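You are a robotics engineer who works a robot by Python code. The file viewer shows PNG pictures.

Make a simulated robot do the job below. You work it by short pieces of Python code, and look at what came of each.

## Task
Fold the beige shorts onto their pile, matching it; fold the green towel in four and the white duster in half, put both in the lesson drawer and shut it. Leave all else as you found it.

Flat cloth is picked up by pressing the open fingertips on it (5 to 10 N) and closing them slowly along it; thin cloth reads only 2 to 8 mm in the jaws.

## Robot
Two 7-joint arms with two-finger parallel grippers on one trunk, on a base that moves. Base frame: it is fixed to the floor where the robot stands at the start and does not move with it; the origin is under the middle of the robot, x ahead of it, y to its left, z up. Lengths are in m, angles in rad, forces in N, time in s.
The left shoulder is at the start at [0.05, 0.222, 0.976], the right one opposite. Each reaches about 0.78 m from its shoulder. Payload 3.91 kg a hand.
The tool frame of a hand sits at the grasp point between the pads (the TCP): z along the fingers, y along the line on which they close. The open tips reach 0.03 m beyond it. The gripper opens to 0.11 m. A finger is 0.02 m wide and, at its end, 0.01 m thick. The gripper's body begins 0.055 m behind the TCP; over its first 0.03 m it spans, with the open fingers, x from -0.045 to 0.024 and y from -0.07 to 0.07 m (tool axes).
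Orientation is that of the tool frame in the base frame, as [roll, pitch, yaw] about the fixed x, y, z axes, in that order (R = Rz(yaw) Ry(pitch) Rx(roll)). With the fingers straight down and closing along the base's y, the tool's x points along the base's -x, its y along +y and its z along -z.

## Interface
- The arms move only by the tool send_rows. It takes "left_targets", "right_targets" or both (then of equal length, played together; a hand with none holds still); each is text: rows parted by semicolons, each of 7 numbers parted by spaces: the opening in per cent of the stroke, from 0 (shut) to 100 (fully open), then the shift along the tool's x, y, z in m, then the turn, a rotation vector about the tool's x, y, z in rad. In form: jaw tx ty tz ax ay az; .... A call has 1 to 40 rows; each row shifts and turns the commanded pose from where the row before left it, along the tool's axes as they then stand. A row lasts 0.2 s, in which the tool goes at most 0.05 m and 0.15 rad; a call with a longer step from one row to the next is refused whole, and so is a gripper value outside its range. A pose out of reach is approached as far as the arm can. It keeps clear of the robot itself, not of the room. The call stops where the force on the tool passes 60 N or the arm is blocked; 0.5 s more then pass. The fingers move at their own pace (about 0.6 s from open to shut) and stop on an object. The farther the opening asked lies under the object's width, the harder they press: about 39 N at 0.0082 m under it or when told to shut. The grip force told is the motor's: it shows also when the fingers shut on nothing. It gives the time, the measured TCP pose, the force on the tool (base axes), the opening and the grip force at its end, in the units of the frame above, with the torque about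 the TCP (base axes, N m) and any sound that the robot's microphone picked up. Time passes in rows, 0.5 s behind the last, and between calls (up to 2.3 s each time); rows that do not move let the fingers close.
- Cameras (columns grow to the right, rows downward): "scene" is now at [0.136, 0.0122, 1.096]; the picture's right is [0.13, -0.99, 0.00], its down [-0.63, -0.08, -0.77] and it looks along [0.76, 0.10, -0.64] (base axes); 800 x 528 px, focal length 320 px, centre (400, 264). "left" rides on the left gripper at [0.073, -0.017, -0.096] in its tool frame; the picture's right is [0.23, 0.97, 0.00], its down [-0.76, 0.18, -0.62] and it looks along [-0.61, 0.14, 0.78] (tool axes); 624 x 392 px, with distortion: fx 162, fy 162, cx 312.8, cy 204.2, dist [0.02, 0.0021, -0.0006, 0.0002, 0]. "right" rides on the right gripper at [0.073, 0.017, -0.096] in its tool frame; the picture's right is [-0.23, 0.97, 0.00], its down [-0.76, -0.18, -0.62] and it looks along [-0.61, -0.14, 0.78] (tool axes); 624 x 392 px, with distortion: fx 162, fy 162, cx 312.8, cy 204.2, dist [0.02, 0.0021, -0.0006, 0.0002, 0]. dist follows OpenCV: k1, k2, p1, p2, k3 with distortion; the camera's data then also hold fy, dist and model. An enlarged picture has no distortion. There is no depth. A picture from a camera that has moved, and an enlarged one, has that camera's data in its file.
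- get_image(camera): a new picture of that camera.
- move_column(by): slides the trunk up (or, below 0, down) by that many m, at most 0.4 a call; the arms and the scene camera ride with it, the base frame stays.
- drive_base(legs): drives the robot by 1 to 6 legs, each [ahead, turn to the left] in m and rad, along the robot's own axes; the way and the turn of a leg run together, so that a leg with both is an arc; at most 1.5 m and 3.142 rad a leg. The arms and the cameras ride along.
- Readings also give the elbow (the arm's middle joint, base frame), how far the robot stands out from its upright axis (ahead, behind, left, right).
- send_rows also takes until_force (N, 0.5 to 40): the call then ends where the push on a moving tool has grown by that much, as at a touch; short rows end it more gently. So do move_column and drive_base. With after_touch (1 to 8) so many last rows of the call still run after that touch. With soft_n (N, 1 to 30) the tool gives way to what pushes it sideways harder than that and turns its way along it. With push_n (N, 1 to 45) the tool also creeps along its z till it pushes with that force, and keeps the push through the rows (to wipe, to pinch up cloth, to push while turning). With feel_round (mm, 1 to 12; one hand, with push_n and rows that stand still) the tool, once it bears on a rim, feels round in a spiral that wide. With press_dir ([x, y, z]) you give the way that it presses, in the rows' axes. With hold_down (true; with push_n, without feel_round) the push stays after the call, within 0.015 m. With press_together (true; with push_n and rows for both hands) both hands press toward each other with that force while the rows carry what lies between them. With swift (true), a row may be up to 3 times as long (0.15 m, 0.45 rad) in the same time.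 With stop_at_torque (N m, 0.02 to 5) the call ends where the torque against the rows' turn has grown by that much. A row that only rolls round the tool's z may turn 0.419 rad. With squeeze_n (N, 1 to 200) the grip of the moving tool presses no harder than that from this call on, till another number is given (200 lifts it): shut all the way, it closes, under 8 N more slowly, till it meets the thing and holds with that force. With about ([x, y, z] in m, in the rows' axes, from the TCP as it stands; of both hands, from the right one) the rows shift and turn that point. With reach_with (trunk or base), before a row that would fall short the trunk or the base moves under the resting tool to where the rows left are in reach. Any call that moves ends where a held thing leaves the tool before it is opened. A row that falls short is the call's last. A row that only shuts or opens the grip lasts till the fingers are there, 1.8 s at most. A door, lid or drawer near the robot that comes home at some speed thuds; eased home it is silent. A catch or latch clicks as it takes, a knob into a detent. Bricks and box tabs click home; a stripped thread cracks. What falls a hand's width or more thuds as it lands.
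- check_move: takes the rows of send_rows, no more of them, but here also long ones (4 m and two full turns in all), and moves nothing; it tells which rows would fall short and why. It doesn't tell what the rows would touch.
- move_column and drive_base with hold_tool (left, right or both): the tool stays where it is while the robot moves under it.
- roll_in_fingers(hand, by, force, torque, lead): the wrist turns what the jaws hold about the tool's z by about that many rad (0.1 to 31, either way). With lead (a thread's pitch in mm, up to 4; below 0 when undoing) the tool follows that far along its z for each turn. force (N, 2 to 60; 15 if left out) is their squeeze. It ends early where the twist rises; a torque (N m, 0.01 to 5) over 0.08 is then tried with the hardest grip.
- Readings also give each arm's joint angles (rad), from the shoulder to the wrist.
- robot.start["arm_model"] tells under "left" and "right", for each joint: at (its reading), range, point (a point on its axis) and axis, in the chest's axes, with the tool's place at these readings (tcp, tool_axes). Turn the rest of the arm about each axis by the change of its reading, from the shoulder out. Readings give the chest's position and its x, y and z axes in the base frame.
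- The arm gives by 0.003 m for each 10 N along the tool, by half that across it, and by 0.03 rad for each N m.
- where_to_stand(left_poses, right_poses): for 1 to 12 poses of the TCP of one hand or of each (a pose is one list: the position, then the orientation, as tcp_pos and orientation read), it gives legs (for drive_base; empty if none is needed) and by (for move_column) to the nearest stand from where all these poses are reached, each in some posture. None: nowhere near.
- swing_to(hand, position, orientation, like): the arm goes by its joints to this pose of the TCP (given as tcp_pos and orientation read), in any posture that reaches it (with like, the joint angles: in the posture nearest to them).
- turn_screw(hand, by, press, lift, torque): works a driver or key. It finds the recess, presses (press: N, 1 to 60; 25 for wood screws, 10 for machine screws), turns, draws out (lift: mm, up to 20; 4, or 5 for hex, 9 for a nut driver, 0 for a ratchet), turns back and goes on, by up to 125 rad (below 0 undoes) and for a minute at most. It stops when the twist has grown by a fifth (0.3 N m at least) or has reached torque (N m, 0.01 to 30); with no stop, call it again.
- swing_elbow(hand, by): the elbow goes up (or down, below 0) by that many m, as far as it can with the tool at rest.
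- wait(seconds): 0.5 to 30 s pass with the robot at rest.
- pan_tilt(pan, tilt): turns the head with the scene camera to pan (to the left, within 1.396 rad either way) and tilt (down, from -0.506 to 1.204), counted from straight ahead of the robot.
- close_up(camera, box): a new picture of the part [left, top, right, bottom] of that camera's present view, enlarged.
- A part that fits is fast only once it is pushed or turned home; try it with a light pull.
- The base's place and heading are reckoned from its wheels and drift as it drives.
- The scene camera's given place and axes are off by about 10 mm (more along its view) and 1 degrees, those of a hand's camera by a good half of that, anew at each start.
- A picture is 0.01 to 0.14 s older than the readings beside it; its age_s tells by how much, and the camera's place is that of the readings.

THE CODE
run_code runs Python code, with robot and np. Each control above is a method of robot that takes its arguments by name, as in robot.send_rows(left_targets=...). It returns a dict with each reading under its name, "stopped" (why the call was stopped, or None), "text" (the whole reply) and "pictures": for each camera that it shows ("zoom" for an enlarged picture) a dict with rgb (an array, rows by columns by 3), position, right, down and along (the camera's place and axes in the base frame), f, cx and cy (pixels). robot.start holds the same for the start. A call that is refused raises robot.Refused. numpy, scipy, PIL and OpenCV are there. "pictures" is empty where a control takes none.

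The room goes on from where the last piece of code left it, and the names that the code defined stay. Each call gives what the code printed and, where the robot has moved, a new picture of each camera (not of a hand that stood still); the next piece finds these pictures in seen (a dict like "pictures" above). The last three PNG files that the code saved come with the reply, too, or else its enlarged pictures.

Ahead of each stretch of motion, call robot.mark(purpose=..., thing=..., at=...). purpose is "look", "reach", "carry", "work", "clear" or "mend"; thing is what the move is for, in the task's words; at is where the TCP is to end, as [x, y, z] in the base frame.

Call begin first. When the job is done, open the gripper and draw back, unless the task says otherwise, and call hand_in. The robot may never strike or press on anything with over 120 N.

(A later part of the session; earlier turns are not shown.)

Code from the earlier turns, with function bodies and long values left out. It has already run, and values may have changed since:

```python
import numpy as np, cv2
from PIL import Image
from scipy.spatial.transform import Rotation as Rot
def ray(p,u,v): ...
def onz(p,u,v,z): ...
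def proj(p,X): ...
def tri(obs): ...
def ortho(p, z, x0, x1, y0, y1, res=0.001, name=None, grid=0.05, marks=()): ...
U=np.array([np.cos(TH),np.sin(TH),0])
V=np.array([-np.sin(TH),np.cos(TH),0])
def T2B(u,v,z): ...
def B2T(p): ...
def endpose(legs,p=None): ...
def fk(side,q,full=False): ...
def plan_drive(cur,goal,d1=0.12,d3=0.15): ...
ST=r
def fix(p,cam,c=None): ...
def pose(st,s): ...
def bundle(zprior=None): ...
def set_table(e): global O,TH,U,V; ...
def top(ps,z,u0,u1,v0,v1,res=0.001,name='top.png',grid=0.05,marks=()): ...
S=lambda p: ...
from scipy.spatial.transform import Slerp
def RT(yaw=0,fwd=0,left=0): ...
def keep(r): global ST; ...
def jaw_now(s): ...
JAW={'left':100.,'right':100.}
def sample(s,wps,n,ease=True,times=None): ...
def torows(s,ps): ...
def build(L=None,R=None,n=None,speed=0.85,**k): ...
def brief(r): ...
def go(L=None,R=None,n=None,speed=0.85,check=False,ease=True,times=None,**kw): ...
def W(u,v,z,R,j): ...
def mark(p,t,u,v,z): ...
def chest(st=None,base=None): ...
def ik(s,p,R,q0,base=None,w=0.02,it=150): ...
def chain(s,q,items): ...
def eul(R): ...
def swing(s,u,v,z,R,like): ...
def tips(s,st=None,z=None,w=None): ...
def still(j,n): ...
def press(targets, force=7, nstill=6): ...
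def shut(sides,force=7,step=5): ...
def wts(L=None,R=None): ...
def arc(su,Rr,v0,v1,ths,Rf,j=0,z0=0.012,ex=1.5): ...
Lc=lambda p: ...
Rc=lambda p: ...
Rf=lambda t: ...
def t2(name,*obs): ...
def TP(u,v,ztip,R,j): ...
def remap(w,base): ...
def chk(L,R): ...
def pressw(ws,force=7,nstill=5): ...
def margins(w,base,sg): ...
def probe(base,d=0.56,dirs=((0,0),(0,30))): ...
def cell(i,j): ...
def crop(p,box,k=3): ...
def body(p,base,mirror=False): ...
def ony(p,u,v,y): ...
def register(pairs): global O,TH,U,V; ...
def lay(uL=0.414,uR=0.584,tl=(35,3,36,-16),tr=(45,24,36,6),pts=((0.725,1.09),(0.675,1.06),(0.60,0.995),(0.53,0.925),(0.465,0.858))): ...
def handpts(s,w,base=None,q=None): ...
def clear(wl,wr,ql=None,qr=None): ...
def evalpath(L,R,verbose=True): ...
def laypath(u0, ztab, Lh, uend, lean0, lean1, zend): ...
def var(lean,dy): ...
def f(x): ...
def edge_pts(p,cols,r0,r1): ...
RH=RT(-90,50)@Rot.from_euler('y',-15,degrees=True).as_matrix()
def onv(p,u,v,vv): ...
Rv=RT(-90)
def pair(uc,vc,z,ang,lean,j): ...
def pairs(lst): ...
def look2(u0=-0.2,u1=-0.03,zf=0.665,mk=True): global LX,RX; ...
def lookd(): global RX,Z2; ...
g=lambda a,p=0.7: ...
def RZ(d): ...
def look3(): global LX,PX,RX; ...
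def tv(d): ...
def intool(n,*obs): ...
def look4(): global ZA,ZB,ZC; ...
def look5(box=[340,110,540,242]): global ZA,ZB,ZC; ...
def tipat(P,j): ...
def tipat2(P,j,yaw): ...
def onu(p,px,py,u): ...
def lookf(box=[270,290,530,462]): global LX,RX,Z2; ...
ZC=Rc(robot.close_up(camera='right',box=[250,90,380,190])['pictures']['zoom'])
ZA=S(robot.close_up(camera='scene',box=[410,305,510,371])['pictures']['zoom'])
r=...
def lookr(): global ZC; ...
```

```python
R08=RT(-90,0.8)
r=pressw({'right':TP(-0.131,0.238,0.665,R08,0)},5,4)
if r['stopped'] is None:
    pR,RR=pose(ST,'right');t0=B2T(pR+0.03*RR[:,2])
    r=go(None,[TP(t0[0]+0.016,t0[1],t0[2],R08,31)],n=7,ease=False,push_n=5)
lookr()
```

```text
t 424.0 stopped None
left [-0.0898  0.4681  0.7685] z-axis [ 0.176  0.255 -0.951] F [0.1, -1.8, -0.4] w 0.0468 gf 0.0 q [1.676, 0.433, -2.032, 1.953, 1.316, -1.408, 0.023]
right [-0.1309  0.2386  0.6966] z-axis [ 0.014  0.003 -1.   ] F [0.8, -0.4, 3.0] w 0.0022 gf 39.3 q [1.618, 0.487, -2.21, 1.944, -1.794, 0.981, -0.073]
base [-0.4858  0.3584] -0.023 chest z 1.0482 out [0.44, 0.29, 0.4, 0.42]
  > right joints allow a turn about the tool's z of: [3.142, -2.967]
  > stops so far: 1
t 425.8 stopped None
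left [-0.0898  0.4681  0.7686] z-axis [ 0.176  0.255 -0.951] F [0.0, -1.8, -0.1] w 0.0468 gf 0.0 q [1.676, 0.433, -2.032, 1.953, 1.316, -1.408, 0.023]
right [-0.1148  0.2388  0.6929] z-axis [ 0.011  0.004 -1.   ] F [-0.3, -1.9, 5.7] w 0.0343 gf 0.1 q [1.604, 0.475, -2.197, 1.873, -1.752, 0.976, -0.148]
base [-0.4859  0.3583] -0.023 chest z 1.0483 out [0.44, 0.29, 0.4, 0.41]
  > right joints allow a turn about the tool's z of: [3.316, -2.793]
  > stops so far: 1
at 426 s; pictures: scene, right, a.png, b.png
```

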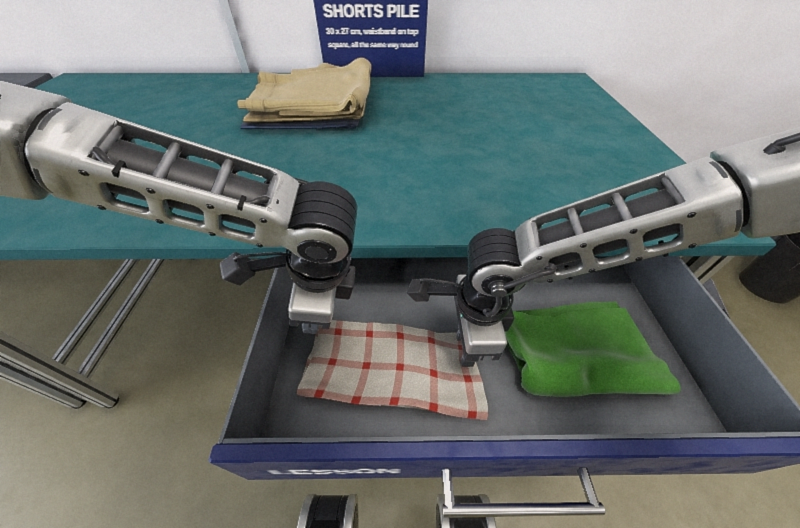

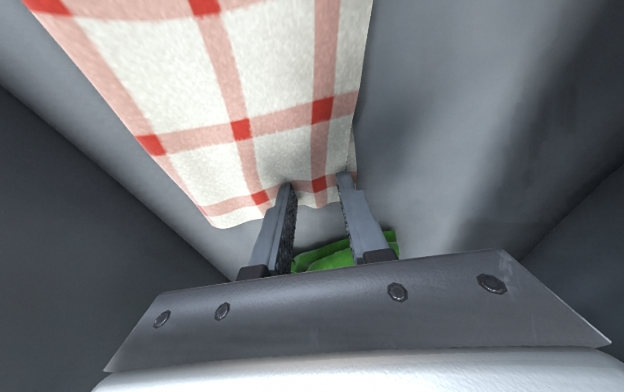

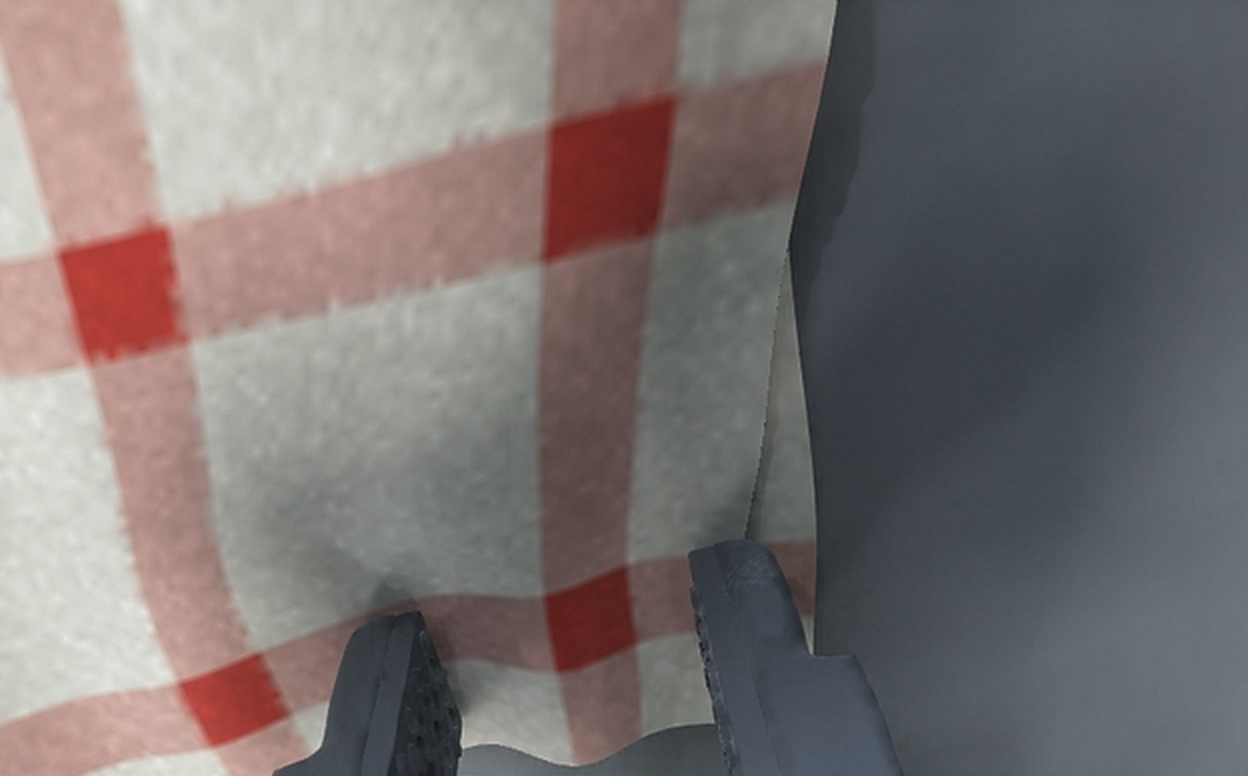

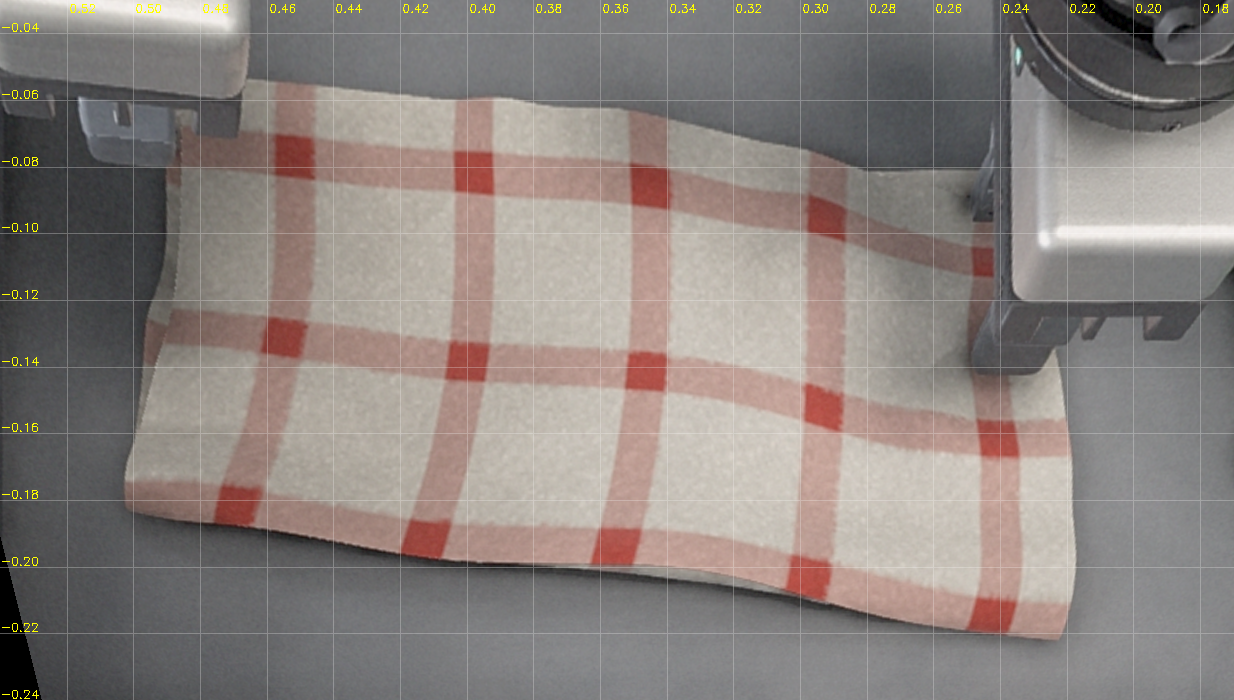

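```python
print('RH' in globals(), np.round(tv(RH[:,0]),2),np.round(tv(RH[:,1]),2),np.round(tv(RH[:,2]),2))
for R_,nm in ((RH,'RH'),(RT(-90,50),'50'),(RT(-90,35),'35')):
    ps=[]
    for u in (-0.323,-0.18,-0.043):
        p=np.array([u,0.212,0.711])-0.012*tv(R_[:,2]);ps.append((*p,R_))
    print(nm,wts(None,ps))
```

```text
True [ 0.2   0.97 -0.17] [0.64 0.   0.77] [ 0.74 -0.26 -0.62]
RH (array([-0.482,  0.508]), np.float64(-1.3), 1.05)
50 (array([-0.482,  0.508]), np.float64(-1.3), 1.05)
35 (array([-0.559,  0.435]), np.float64(-1.3), 1.15)
at 426 s; pictures: scene
```

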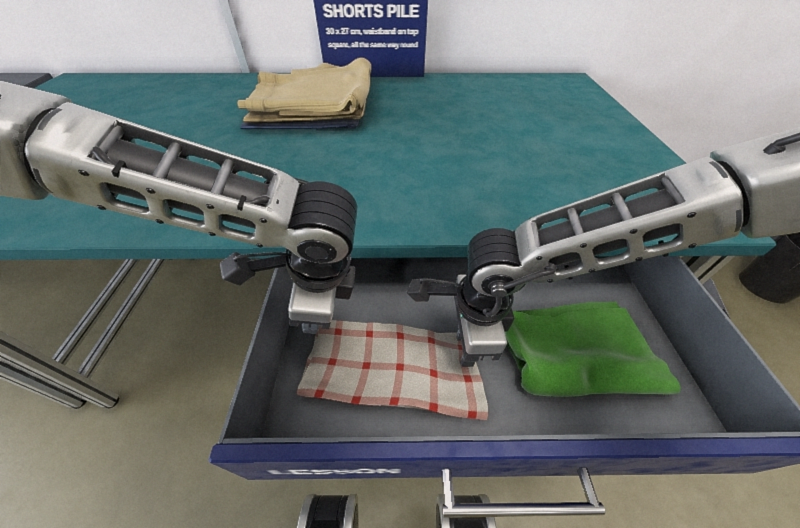

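```python
for d in (0.14,0.17,0.20,0.23):
  for R_,nm in ((RH,'RH'),(RT(-90,50),'50'),(RT(-90,40),'40')):
    zt=tv(R_[:,2]);vb=0.2
    def barw(u,back,j): return W(*(np.array([u+d,vb,0.711])-(0.012+back)*zt),R_,j)
    path=[TP(-0.115,0.238,0.72,Rv,40),TP(-0.36+d,vb+0.01,0.83,R_,50),barw(-0.323,0.05,50),barw(-0.323,0,50),barw(-0.043,0,0),barw(-0.043,0.08,50)]
    rows,ps,m=build(None,path,None,0.99,ease=False)
    t=robot.check_move(**rows)['text'];print(d,nm,m,t[:170])
```

```text
0.14 RH 24 right hand would fall short: row 7, 8, 9, 10 (row 7: joint 4 at its end (1 is at the shoulder); short by 0.026 m and 0.105 rad; another posture of the arm reaches the las
0.14 50 24 right hand would fall short: row 6, 7, 8, 9, 10 (row 6: joint 4 at its end (1 is at the shoulder); short by 0.012 m and 0.052 rad; another posture of the arm reaches the 
0.14 40 23 right hand would fall short: row 6, 7, 8, 9 (row 6: joint 4 at its end (1 is at the shoulder); short by 0.016 m and 0.052 rad; another posture of the arm reaches the last
0.17 RH 24 right hand would fall short: row 7, 8, 9 (row 7: joint 4 at its end (1 is at the shoulder); short by 0.016 m and 0.087 rad; another posture of the arm reaches the last po
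0.17 50 24 right hand would fall short: row 6, 7, 8, 9, 10 (row 6: joint 4 at its end (1 is at the shoulder); short by 0.006 m and 0.035 rad; another posture of the arm reaches the 
0.17 40 23 right hand would fall short: row 6, 7, 8, 9 (row 6: joint 4 at its end (1 is at the shoulder); short by 0.008 m and 0.035 rad; another posture of the arm reaches the last
0.2 RH 23 right hand would fall short: row 7, 8, 9 (row 7: joint 4 at its end (1 is at the shoulder); short by 0.009 m and 0.07 rad; another posture of the arm reaches the last pos
0.2 50 23 right hand would fall short: row 6, 7, 8, 9 (row 6: joint 4 at its end (1 is at the shoulder); short by 0.005 m and 0.017 rad; another posture of the arm reaches the last
0.2 40 22 right hand would fall short: row 6, 7, 8 (row 6: joint 4 at its end (1 is at the shoulder); short by 0.005 m and 0.035 rad; another posture of the arm reaches the last po
0.23 RH 23 every row is in reach
0.23 50 23 right hand would fall short: row 7, 8, 9 (row 7: joint 4 at its end (1 is at the shoulder); short by 0.011 m and 0.087 rad; another posture of the arm reaches the last po
0.23 40 22 right hand would fall short: row 7, 8 (row 7: joint 4 at its end (1 is at the shoulder); short by 0.008 m and 0.052 rad; another posture of the arm reaches the last pose;
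at 426 s; pictures: scene
```

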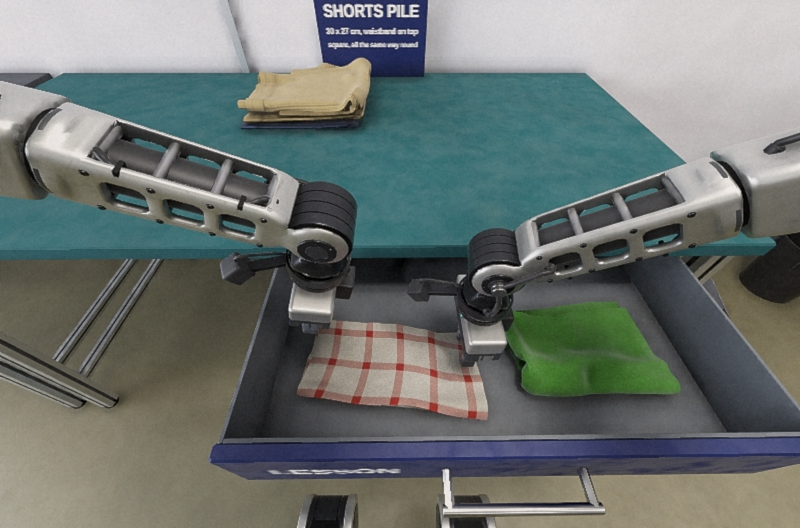

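```python
mark('clear','white duster',-0.14,0.2,0.87)
Rs=Rot.from_matrix(Rv);Rmid=Slerp([0,1],Rot.from_matrix([Rv,RH]))(0.45).as_matrix()
Rp=[TP(-0.115,0.2388,0.70,Rv,36),TP(-0.12,0.225,0.78,Slerp([0,1],Rot.from_matrix([Rv,RH]))(0.15).as_matrix(),45),TP(-0.125,0.20,0.84,Rmid,52)]
Lp=[TP(-0.09,0.48,0.78,RT(-90,9,12),44),TP(-0.11,0.53,0.85,RT(-90,6,4),48),TP(-0.13,0.60,0.89,RT(-90,5,0),50)]
tt=[1,2.2,3.4]
r=go(Lp,Rp,check=True,times=tt,n=9)
if 'every row' in r['text']:
    r=go(Lp,Rp,times=tt,n=9)
    RX=Rc(robot.get_image(camera='right')['pictures']['right'])
    Image.fromarray(RX['rgb']).resize((1248,784),Image.LANCZOS).save('a.png')
    Z2=S(robot.close_up(camera='scene',box=[270,230,700,514])['pictures']['zoom'])
    Image.fromarray(g(top([Z2],0.664,-0.26,0.0,-0.12,0.55,res=0.0005,name=None,grid=0.05))).save('b.png')
    Image.fromarray(g(top([RX],0.664,-0.26,0.0,-0.12,0.55,res=0.0005,name=None,grid=0.05))).save('c.png')
```

```text
9 rows: every row is in reach
t 428.1 stopped None
left [-0.1325  0.5999  0.9199] z-axis [ 0.088 -0.002 -0.996] F [1.2, -0.8, -1.6] w 0.0528 gf 0.1 q [1.986, 1.182, -1.81, 2.25, 1.707, -1.546, -0.492]
right [-0.1369  0.203   0.8658] z-axis [ 0.38  -0.115 -0.918] F [0.3, -0.2, 0.1] w 0.0574 gf 0.1 q [2.068, 0.651, -2.119, 2.398, -1.862, 1.29, 0.208]
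base [-0.4858  0.3583] -0.023 chest z 1.0511 out [0.4, 0.29, 0.55, 0.46]
  > left joints allow a turn about the tool's z of: [2.443, -3.491]
  > right joints allow a turn about the tool's z of: [2.967, -3.316]
  > stops so far: 1
at 428 s; pictures: scene, right, left, a.png, b.png, c.png
```

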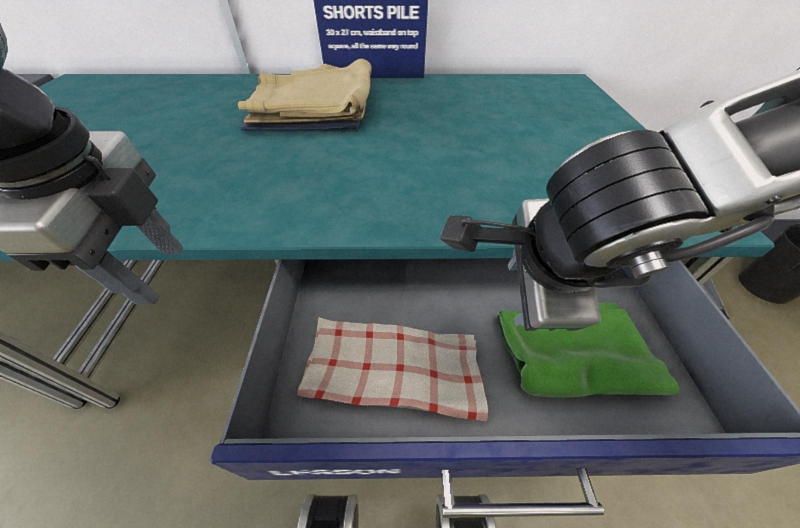

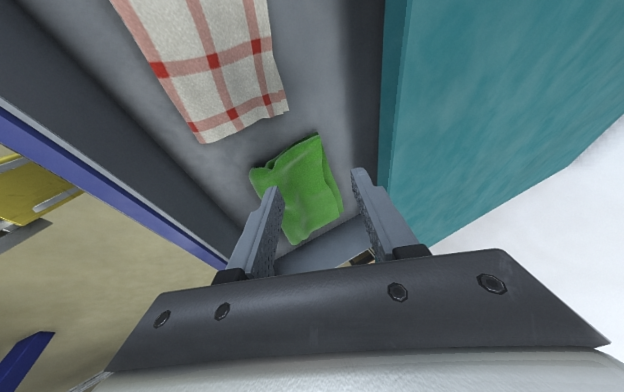

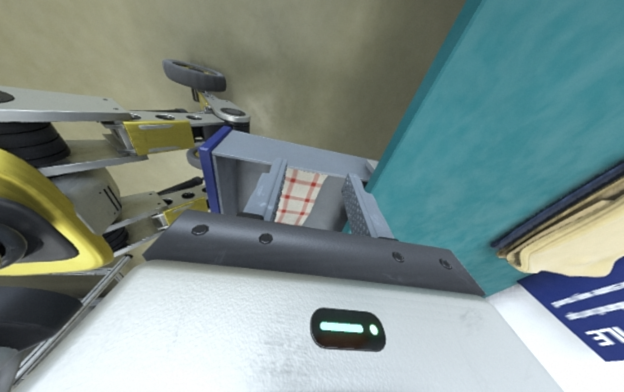

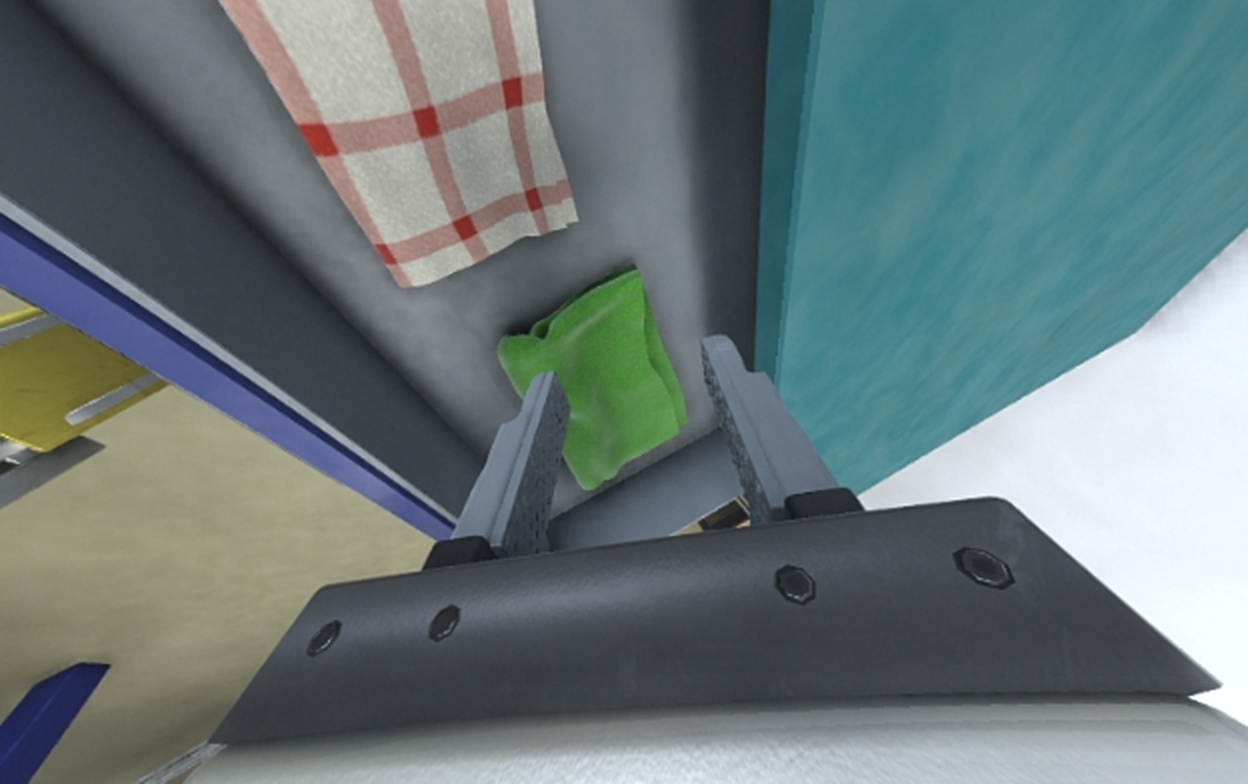

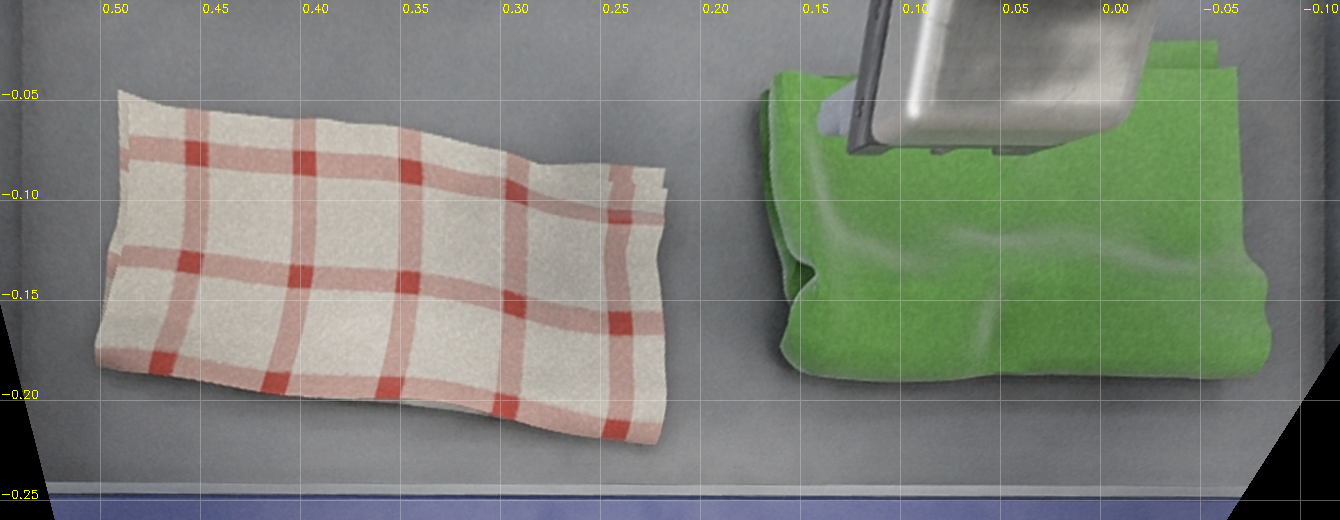

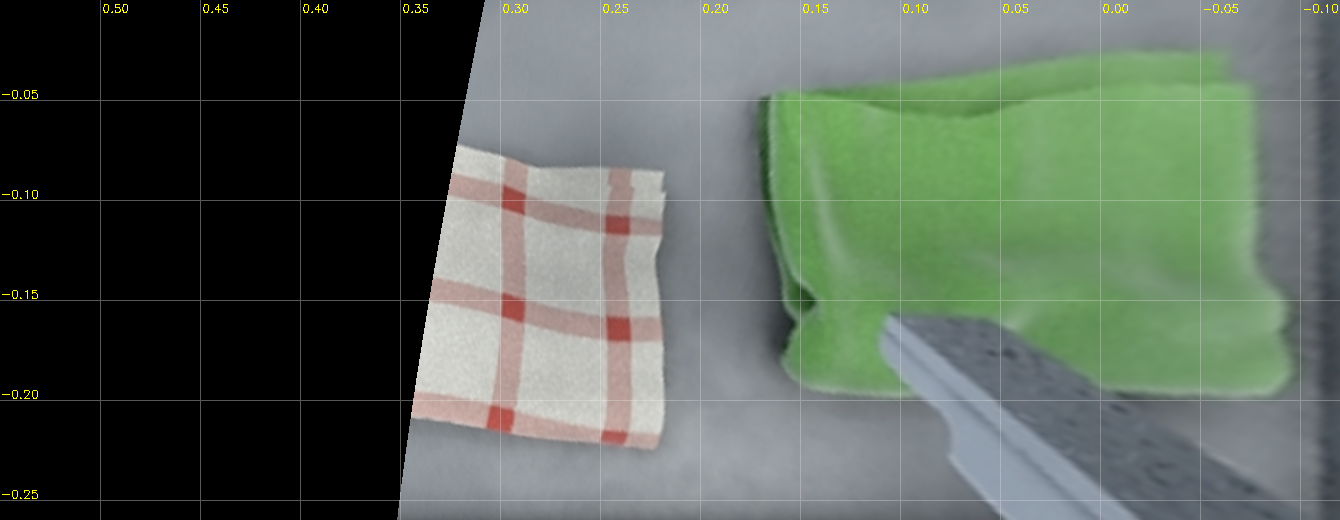

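```python
mark('reach','lesson drawer',-0.332,0.203,0.718)
r=keep(robot.drive_base(legs=[[-0.225,0.0]]));brief(r)
PX=S(robot.get_image(camera='scene')['pictures']['scene']);RX=Rc(robot.get_image(camera='right')['pictures']['right'])
ZA=S(robot.close_up(camera='scene',box=[380,280,660,465])['pictures']['zoom'])
Image.fromarray(ZA['rgb']).resize((1600,1056),Image.LANCZOS).save('a.png')
Image.fromarray(RX['rgb']).resize((1248,784),Image.LANCZOS).save('b.png')
```

```text
t 430.0 stopped None
left [-0.3534  0.6069  0.9197] z-axis [ 0.088  0.001 -0.996] F [0.9, -2.7, -1.0] w 0.0528 gf 0.0 q [1.986, 1.18, -1.81, 2.25, 1.705, -1.546, -0.49]
right [-0.3548  0.2102  0.8657] z-axis [ 0.385 -0.112 -0.916] F [0.3, -0.3, -0.2] w 0.0574 gf 0.1 q [2.068, 0.649, -2.121, 2.402, -1.869, 1.292, 0.215]
base [-0.7057  0.3621] -0.02 chest z 1.0511 out [0.4, 0.29, 0.55, 0.46]
  > stops so far: 1
at 430 s; pictures: scene, right, left, a.png, b.png
```

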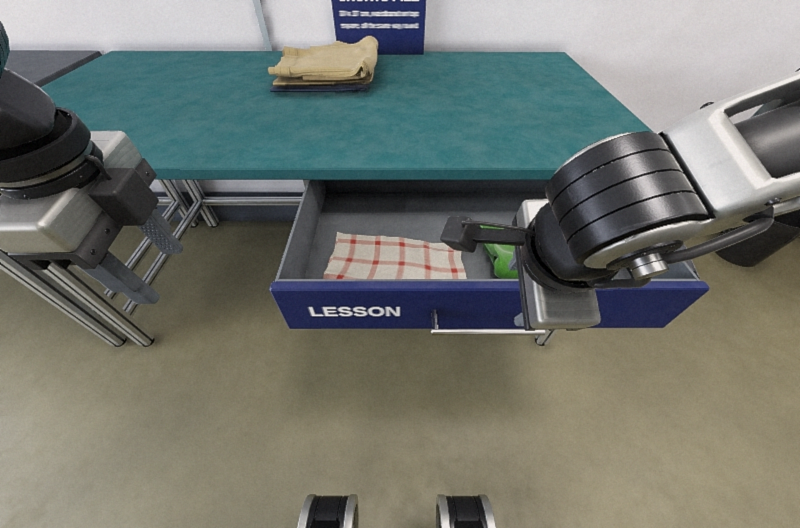

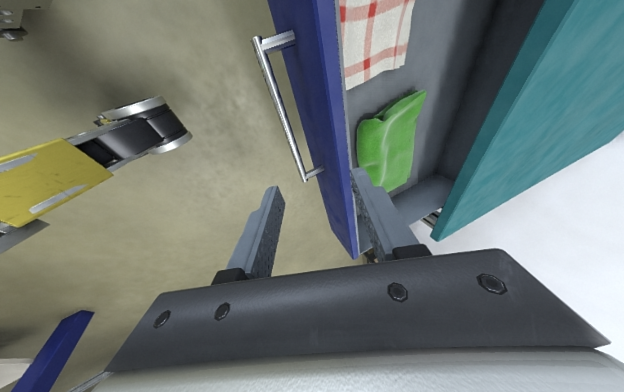

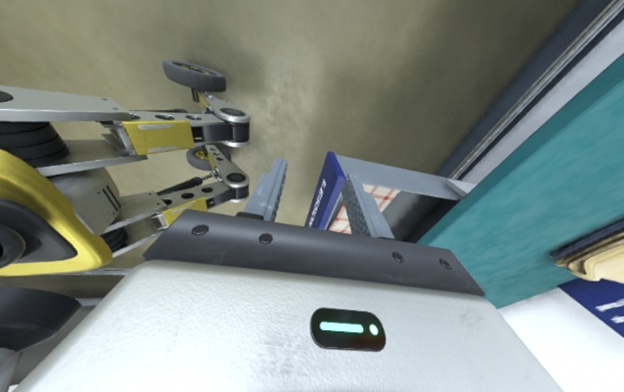

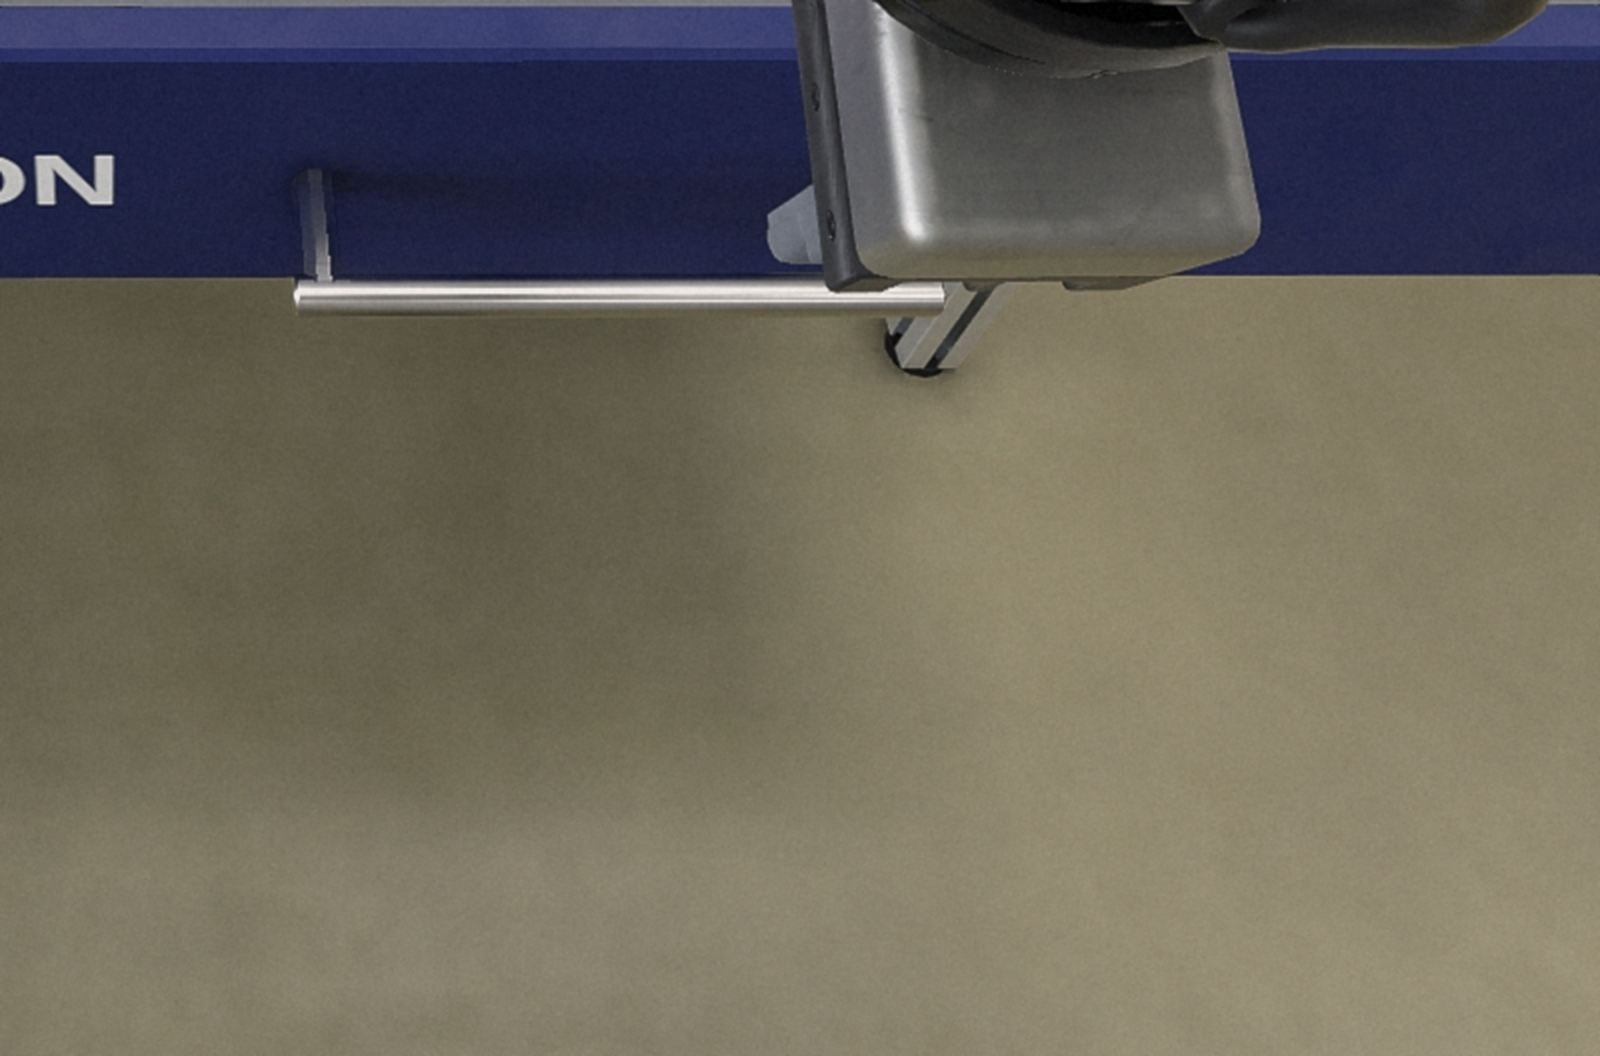

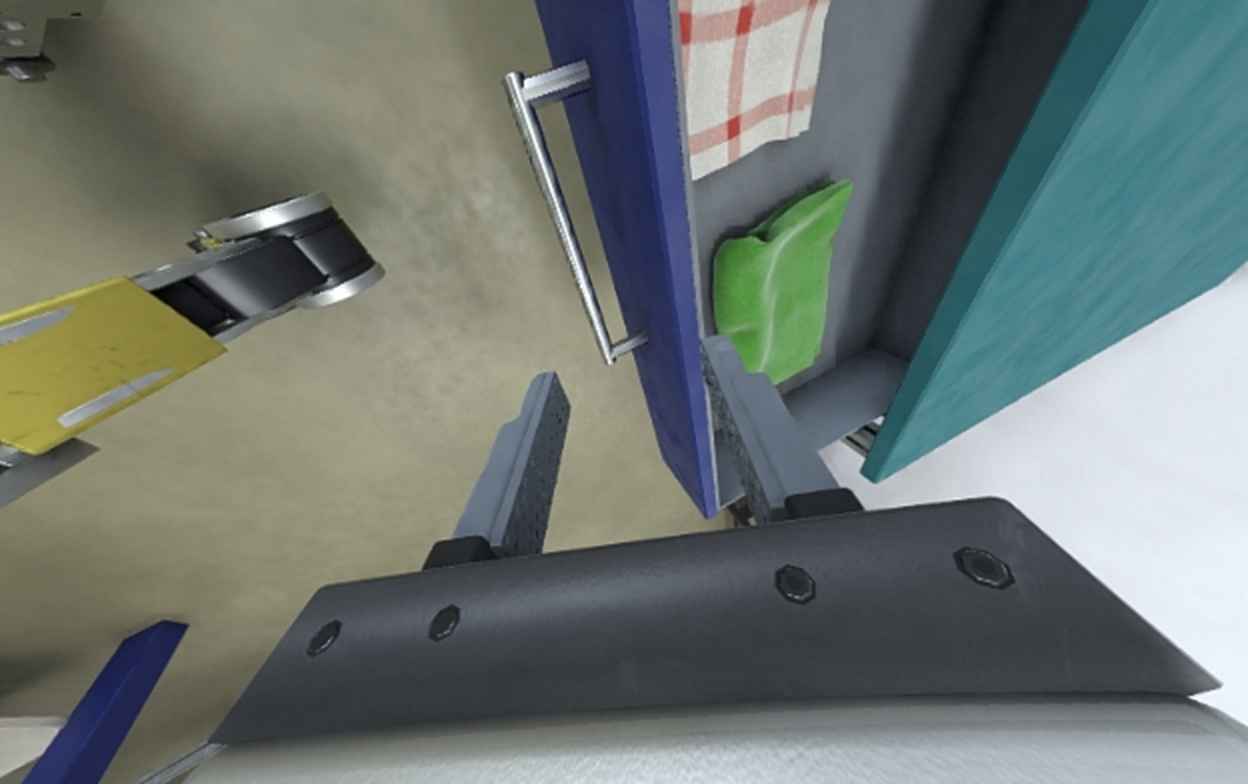

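```python
a=t2('bar left',(ZA,297/2,297/2),(RX,513/2,76/2))
b=t2('bar right',(ZA,943/2,297/2),(RX,611/2,362/2))
c=t2('post foot',(ZA,314/2,178/2),(RX,584/2,75/2))
print('table edge',[np.round(B2T(onz(RX,px/2,py/2,0.802)),3) for px,py in [(1145,5),(880,478)]],[np.round(B2T(onz(PX,px,py,0.802)),3) for px,py in [(200,169),(520,168)]])
BAR=(a+b)/2;print(BAR)
zt=tv(RH[:,2])
def barw(du,back,j): return W(*(BAR+[du,-0.005,0]-(0.016+back)*zt),RH,j)
Pm=barw(0,0,44)
for sg in (1,-1): print('tip',np.round(B2T(Pm[0]+RH@[0.01,sg*0.034,0.03]),3))
path=[barw(0,0.055,46),barw(0,0,40)]
r=go(None,path+[barw(0.29,0,0)],check=True)
```

```text
bar left [-0.3237  0.3035  0.7129] [array([-0.9, -0.4]), array([0. , 0.8])]
bar right [-0.3237  0.1249  0.7108] [array([-0.3,  0.4]), array([0.1, 0.1])]
post foot [-0.2901  0.2963  0.7199] [array([0., 0.]), array([ 0., -0.])]
table edge [array([-0.014,  0.242,  0.802]), array([-0.004, -0.225,  0.802])] [array([-0.005,  0.753,  0.802]), array([-0.002,  0.108,  0.802])]
[-0.3237  0.2142  0.7119]
tip [-0.29   0.215  0.728]
tip [-0.333  0.215  0.675]
16 rows: every row is in reach
at 430 s; pictures: scene
```

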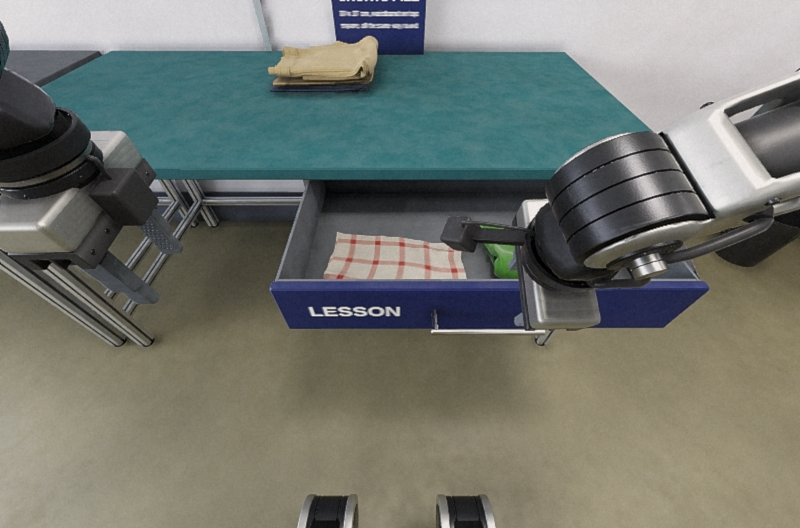

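```python
mark('reach','lesson drawer',*(BAR+[0,-0.005,0]-0.016*zt))
r=go(None,[barw(0,0.055,42),barw(0,0,34)],n=8)
if r['stopped'] is None:
    r=keep(robot.send_rows(right_targets='0 0 0 0 0 0 0',squeeze_n=22));JAW['right']=0;brief(r)
```

```text
t 431.9 stopped None
left [-0.354   0.6068  0.9196] z-axis [ 0.087  0.001 -0.996] F [0.2, -2.4, -1.8] w 0.0528 gf 0.1 q [1.984, 1.18, -1.812, 2.25, 1.703, -1.545, -0.49]
right [-0.3354  0.213   0.7211] z-axis [ 0.74  -0.264 -0.619] F [-1.1, -0.6, -0.6] w 0.0378 gf 0.1 q [1.59, 0.192, -2.512, 2.175, -2.662, 1.639, 0.93]
base [-0.7079  0.3634] -0.02 chest z 1.0521 out [0.42, 0.29, 0.55, 0.33]
  > right joints allow a turn about the tool's z of: [2.269, -4.014]
  > stops so far: 1
t 434.2 stopped None
left [-0.3539  0.6069  0.9196] z-axis [ 0.087  0.003 -0.996] F [0.2, -2.1, -1.8] w 0.0528 gf 0.0 q [1.984, 1.18, -1.812, 2.25, 1.703, -1.545, -0.49]
right [-0.3364  0.2131  0.7213] z-axis [ 0.738 -0.257 -0.624] F [-1.3, -0.1, -0.2] w 0.0116 gf 23.3 q [1.59, 0.197, -2.51, 2.182, -2.667, 1.635, 0.935]
base [-0.7079  0.3634] -0.02 chest z 1.0521 out [0.41, 0.29, 0.55, 0.34]
  > right joints allow a turn about the tool's z of: [2.269, -4.014]
  > stops so far: 1
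at 434 s; pictures: scene, right
```

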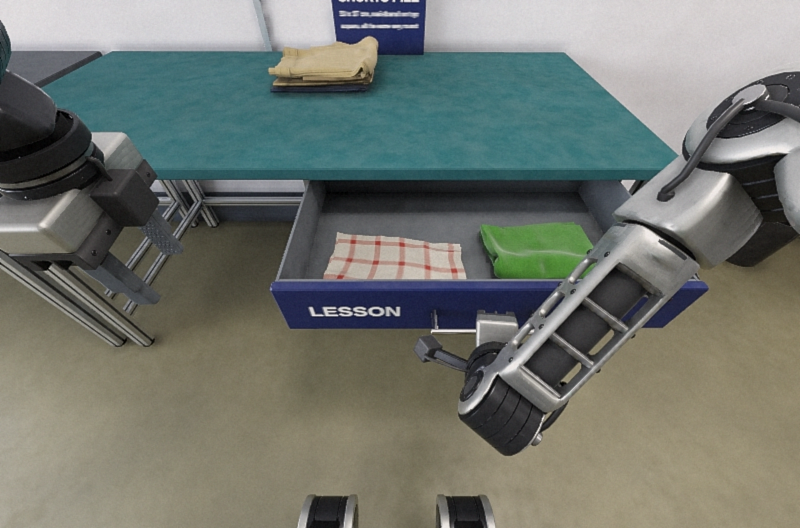

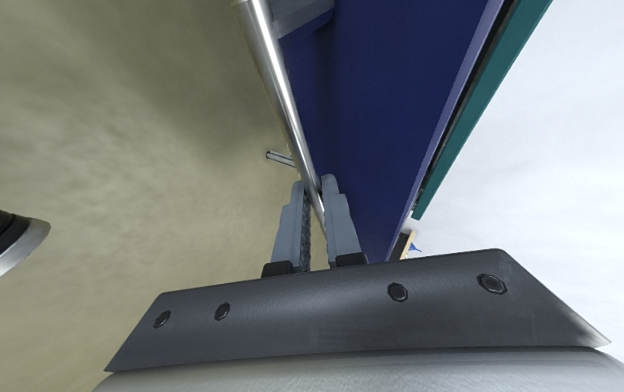

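```python
pR,RR=pose(ST,'right');u_start=B2T(pR)[0]
mark('work','lesson drawer',u_start+0.28,0.213,0.721)
r=go(None,[(pR+0.255*U,RR,0)],n=15,soft_n=8)
```

```text
t 437.6 stopped None
left [-0.3537  0.6066  0.9196] z-axis [ 0.087  0.003 -0.996] F [0.3, -2.1, -1.8] w 0.0528 gf 0.1 q [1.984, 1.18, -1.812, 2.25, 1.703, -1.545, -0.49]
right [-0.0806  0.2106  0.7215] z-axis [ 0.734 -0.266 -0.625] F [-2.7, -5.4, 0.0] w 0.0116 gf 23.5 q [1.564, 0.147, -2.398, 1.218, -2.421, 0.923, 0.314]
base [-0.7079  0.3634] -0.02 chest z 1.0521 out [0.66, 0.29, 0.55, 0.32]
  > right joints allow a turn about the tool's z of: [3.142, -3.316]
  > stops so far: 1
at 438 s; pictures: scene, right
```

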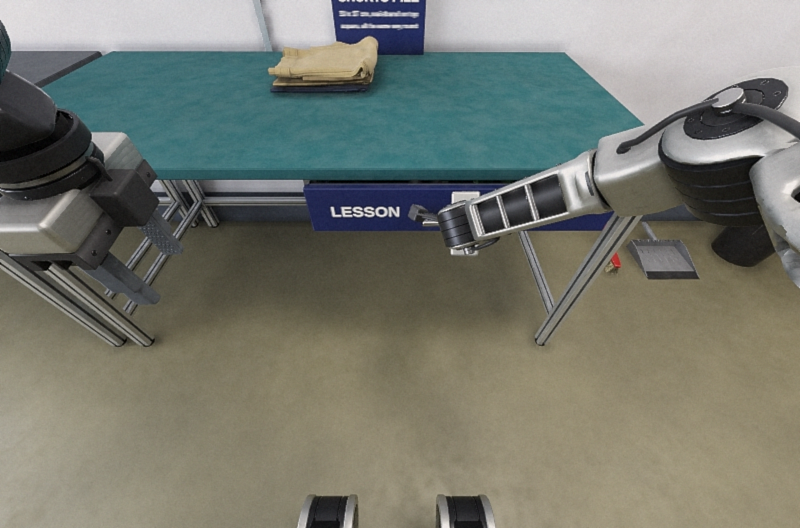

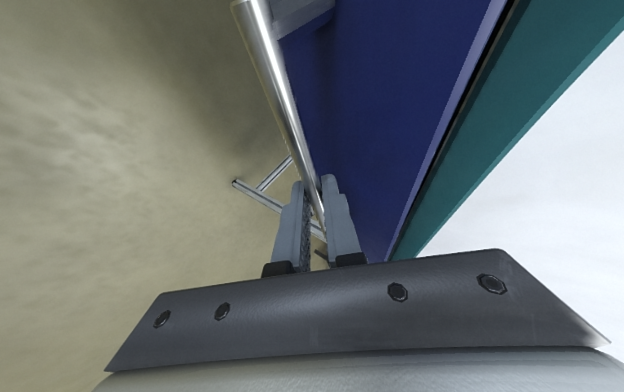

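```python
pR,RR=pose(ST,'right')
r=go(None,[(pR+0.04*U-0.001*V,RR,0)],n=10,ease=False,until_force=12)
print('travel',B2T(r['right_tcp_pos'])[0]-u_start)
```

```text
t 439.9 stopped stopped in row 9 (right hand): the force on the tool changed by as much as was asked; the commanded pose now lies on the row's line, as far along as the tool got
left [-0.354   0.6069  0.9196] z-axis [ 0.087  0.003 -0.996] F [0.5, -0.8, -2.4] w 0.0528 gf 0.1 q [1.986, 1.18, -1.812, 2.25, 1.705, -1.546, -0.49]
right [-0.0569  0.2103  0.7215] z-axis [ 0.728 -0.269 -0.63 ] F [-4.6, -0.9, 0.4] w 0.0116 gf 23.2 q [1.477, 0.161, -2.253, 1.07, -2.429, 0.908, 0.14]
base [-0.7078  0.3635] -0.02 chest z 1.0515 out [0.69, 0.29, 0.55, 0.33]
  > right joints allow a turn about the tool's z of: [3.142, -3.316]
  > heard: thud
  > stops so far: 1
  > stopped in row 9 (right hand): the force on the tool changed by as much as was asked; the commanded pose now lies on the row's line, as far along as the tool got
travel 0.27955479669534977
at 440 s; pictures: scene, right
```

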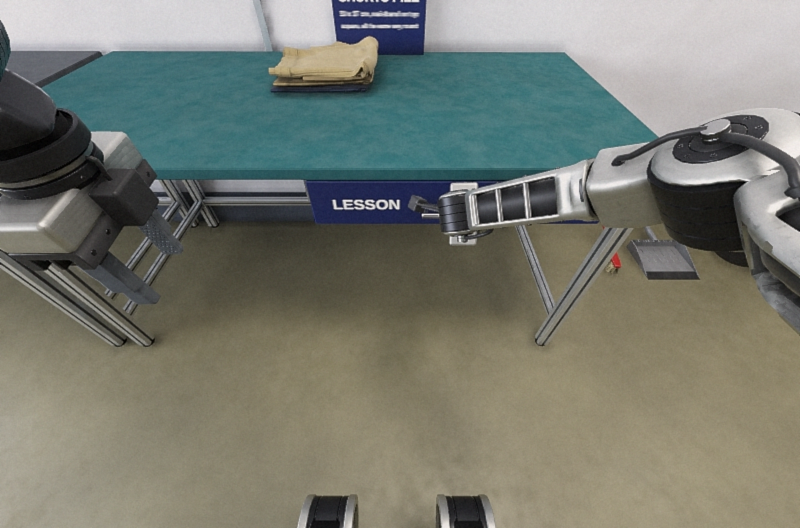

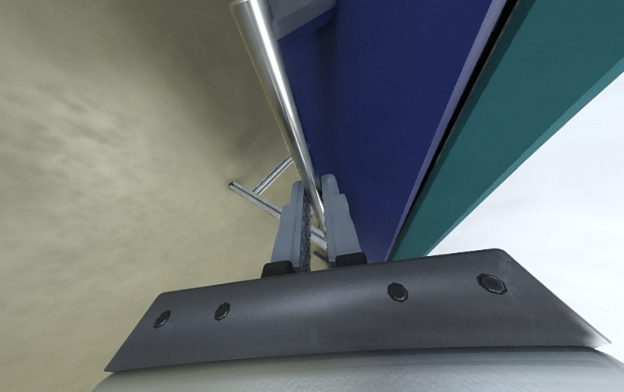

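```python
pR,RR=pose(ST,'right')
end=pR-0.07*RR[:,2]-0.10*U-0.05*V+[0,0,0.085]
mark('clear','lesson drawer',*B2T(end))
r=keep(robot.send_rows(right_targets='32 0 0 0 0 0 0',squeeze_n=200));JAW['right']=32
Rend=Slerp([0,1],Rot.from_matrix([RR,Rv]))(0.35).as_matrix()
path=[(pR-0.045*RR[:,2],RR,36),(end,Rend,60)]
r=go(None,path,check=True,n=8)
if 'every row' in r['text']:
    r=go(None,path,n=8)
PX=S(robot.get_image(camera='scene')['pictures']['scene']);RX=Rc(robot.get_image(camera='right')['pictures']['right'])
ZA=S(robot.close_up(camera='scene',box=[280,120,560,305])['pictures']['zoom'])
Image.fromarray(ZA['rgb']).resize((1600,1056),Image.LANCZOS).save('a.png')
Image.fromarray(RX['rgb']).resize((1248,784),Image.LANCZOS).save('b.png')
z=robot.close_up(camera='scene',box=[250,10,410,116])['pictures']['zoom'];Image.fromarray(z['rgb']).save('c.png')
```

```text
8 rows: every row is in reach
t 443.8 stopped None
left [-0.354   0.6069  0.9196] z-axis [ 0.087  0.001 -0.996] F [0.4, -0.9, -2.2] w 0.0528 gf 0.1 q [1.988, 1.178, -1.81, 2.248, 1.707, -1.548, -0.49]
right [-0.2086  0.1791  0.8492] z-axis [ 0.521 -0.176 -0.835] F [0.1, -0.9, -0.4] w 0.0665 gf 0.0 q [1.943, 0.609, -2.175, 1.948, -2.049, 1.166, -0.021]
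base [-0.7079  0.3634] -0.02 chest z 1.0507 out [0.55, 0.29, 0.55, 0.45]
  > right joints allow a turn about the tool's z of: [3.84, -3.142]
  > stops so far: 1
at 444 s; pictures: scene, right, a.png, b.png, c.png
```

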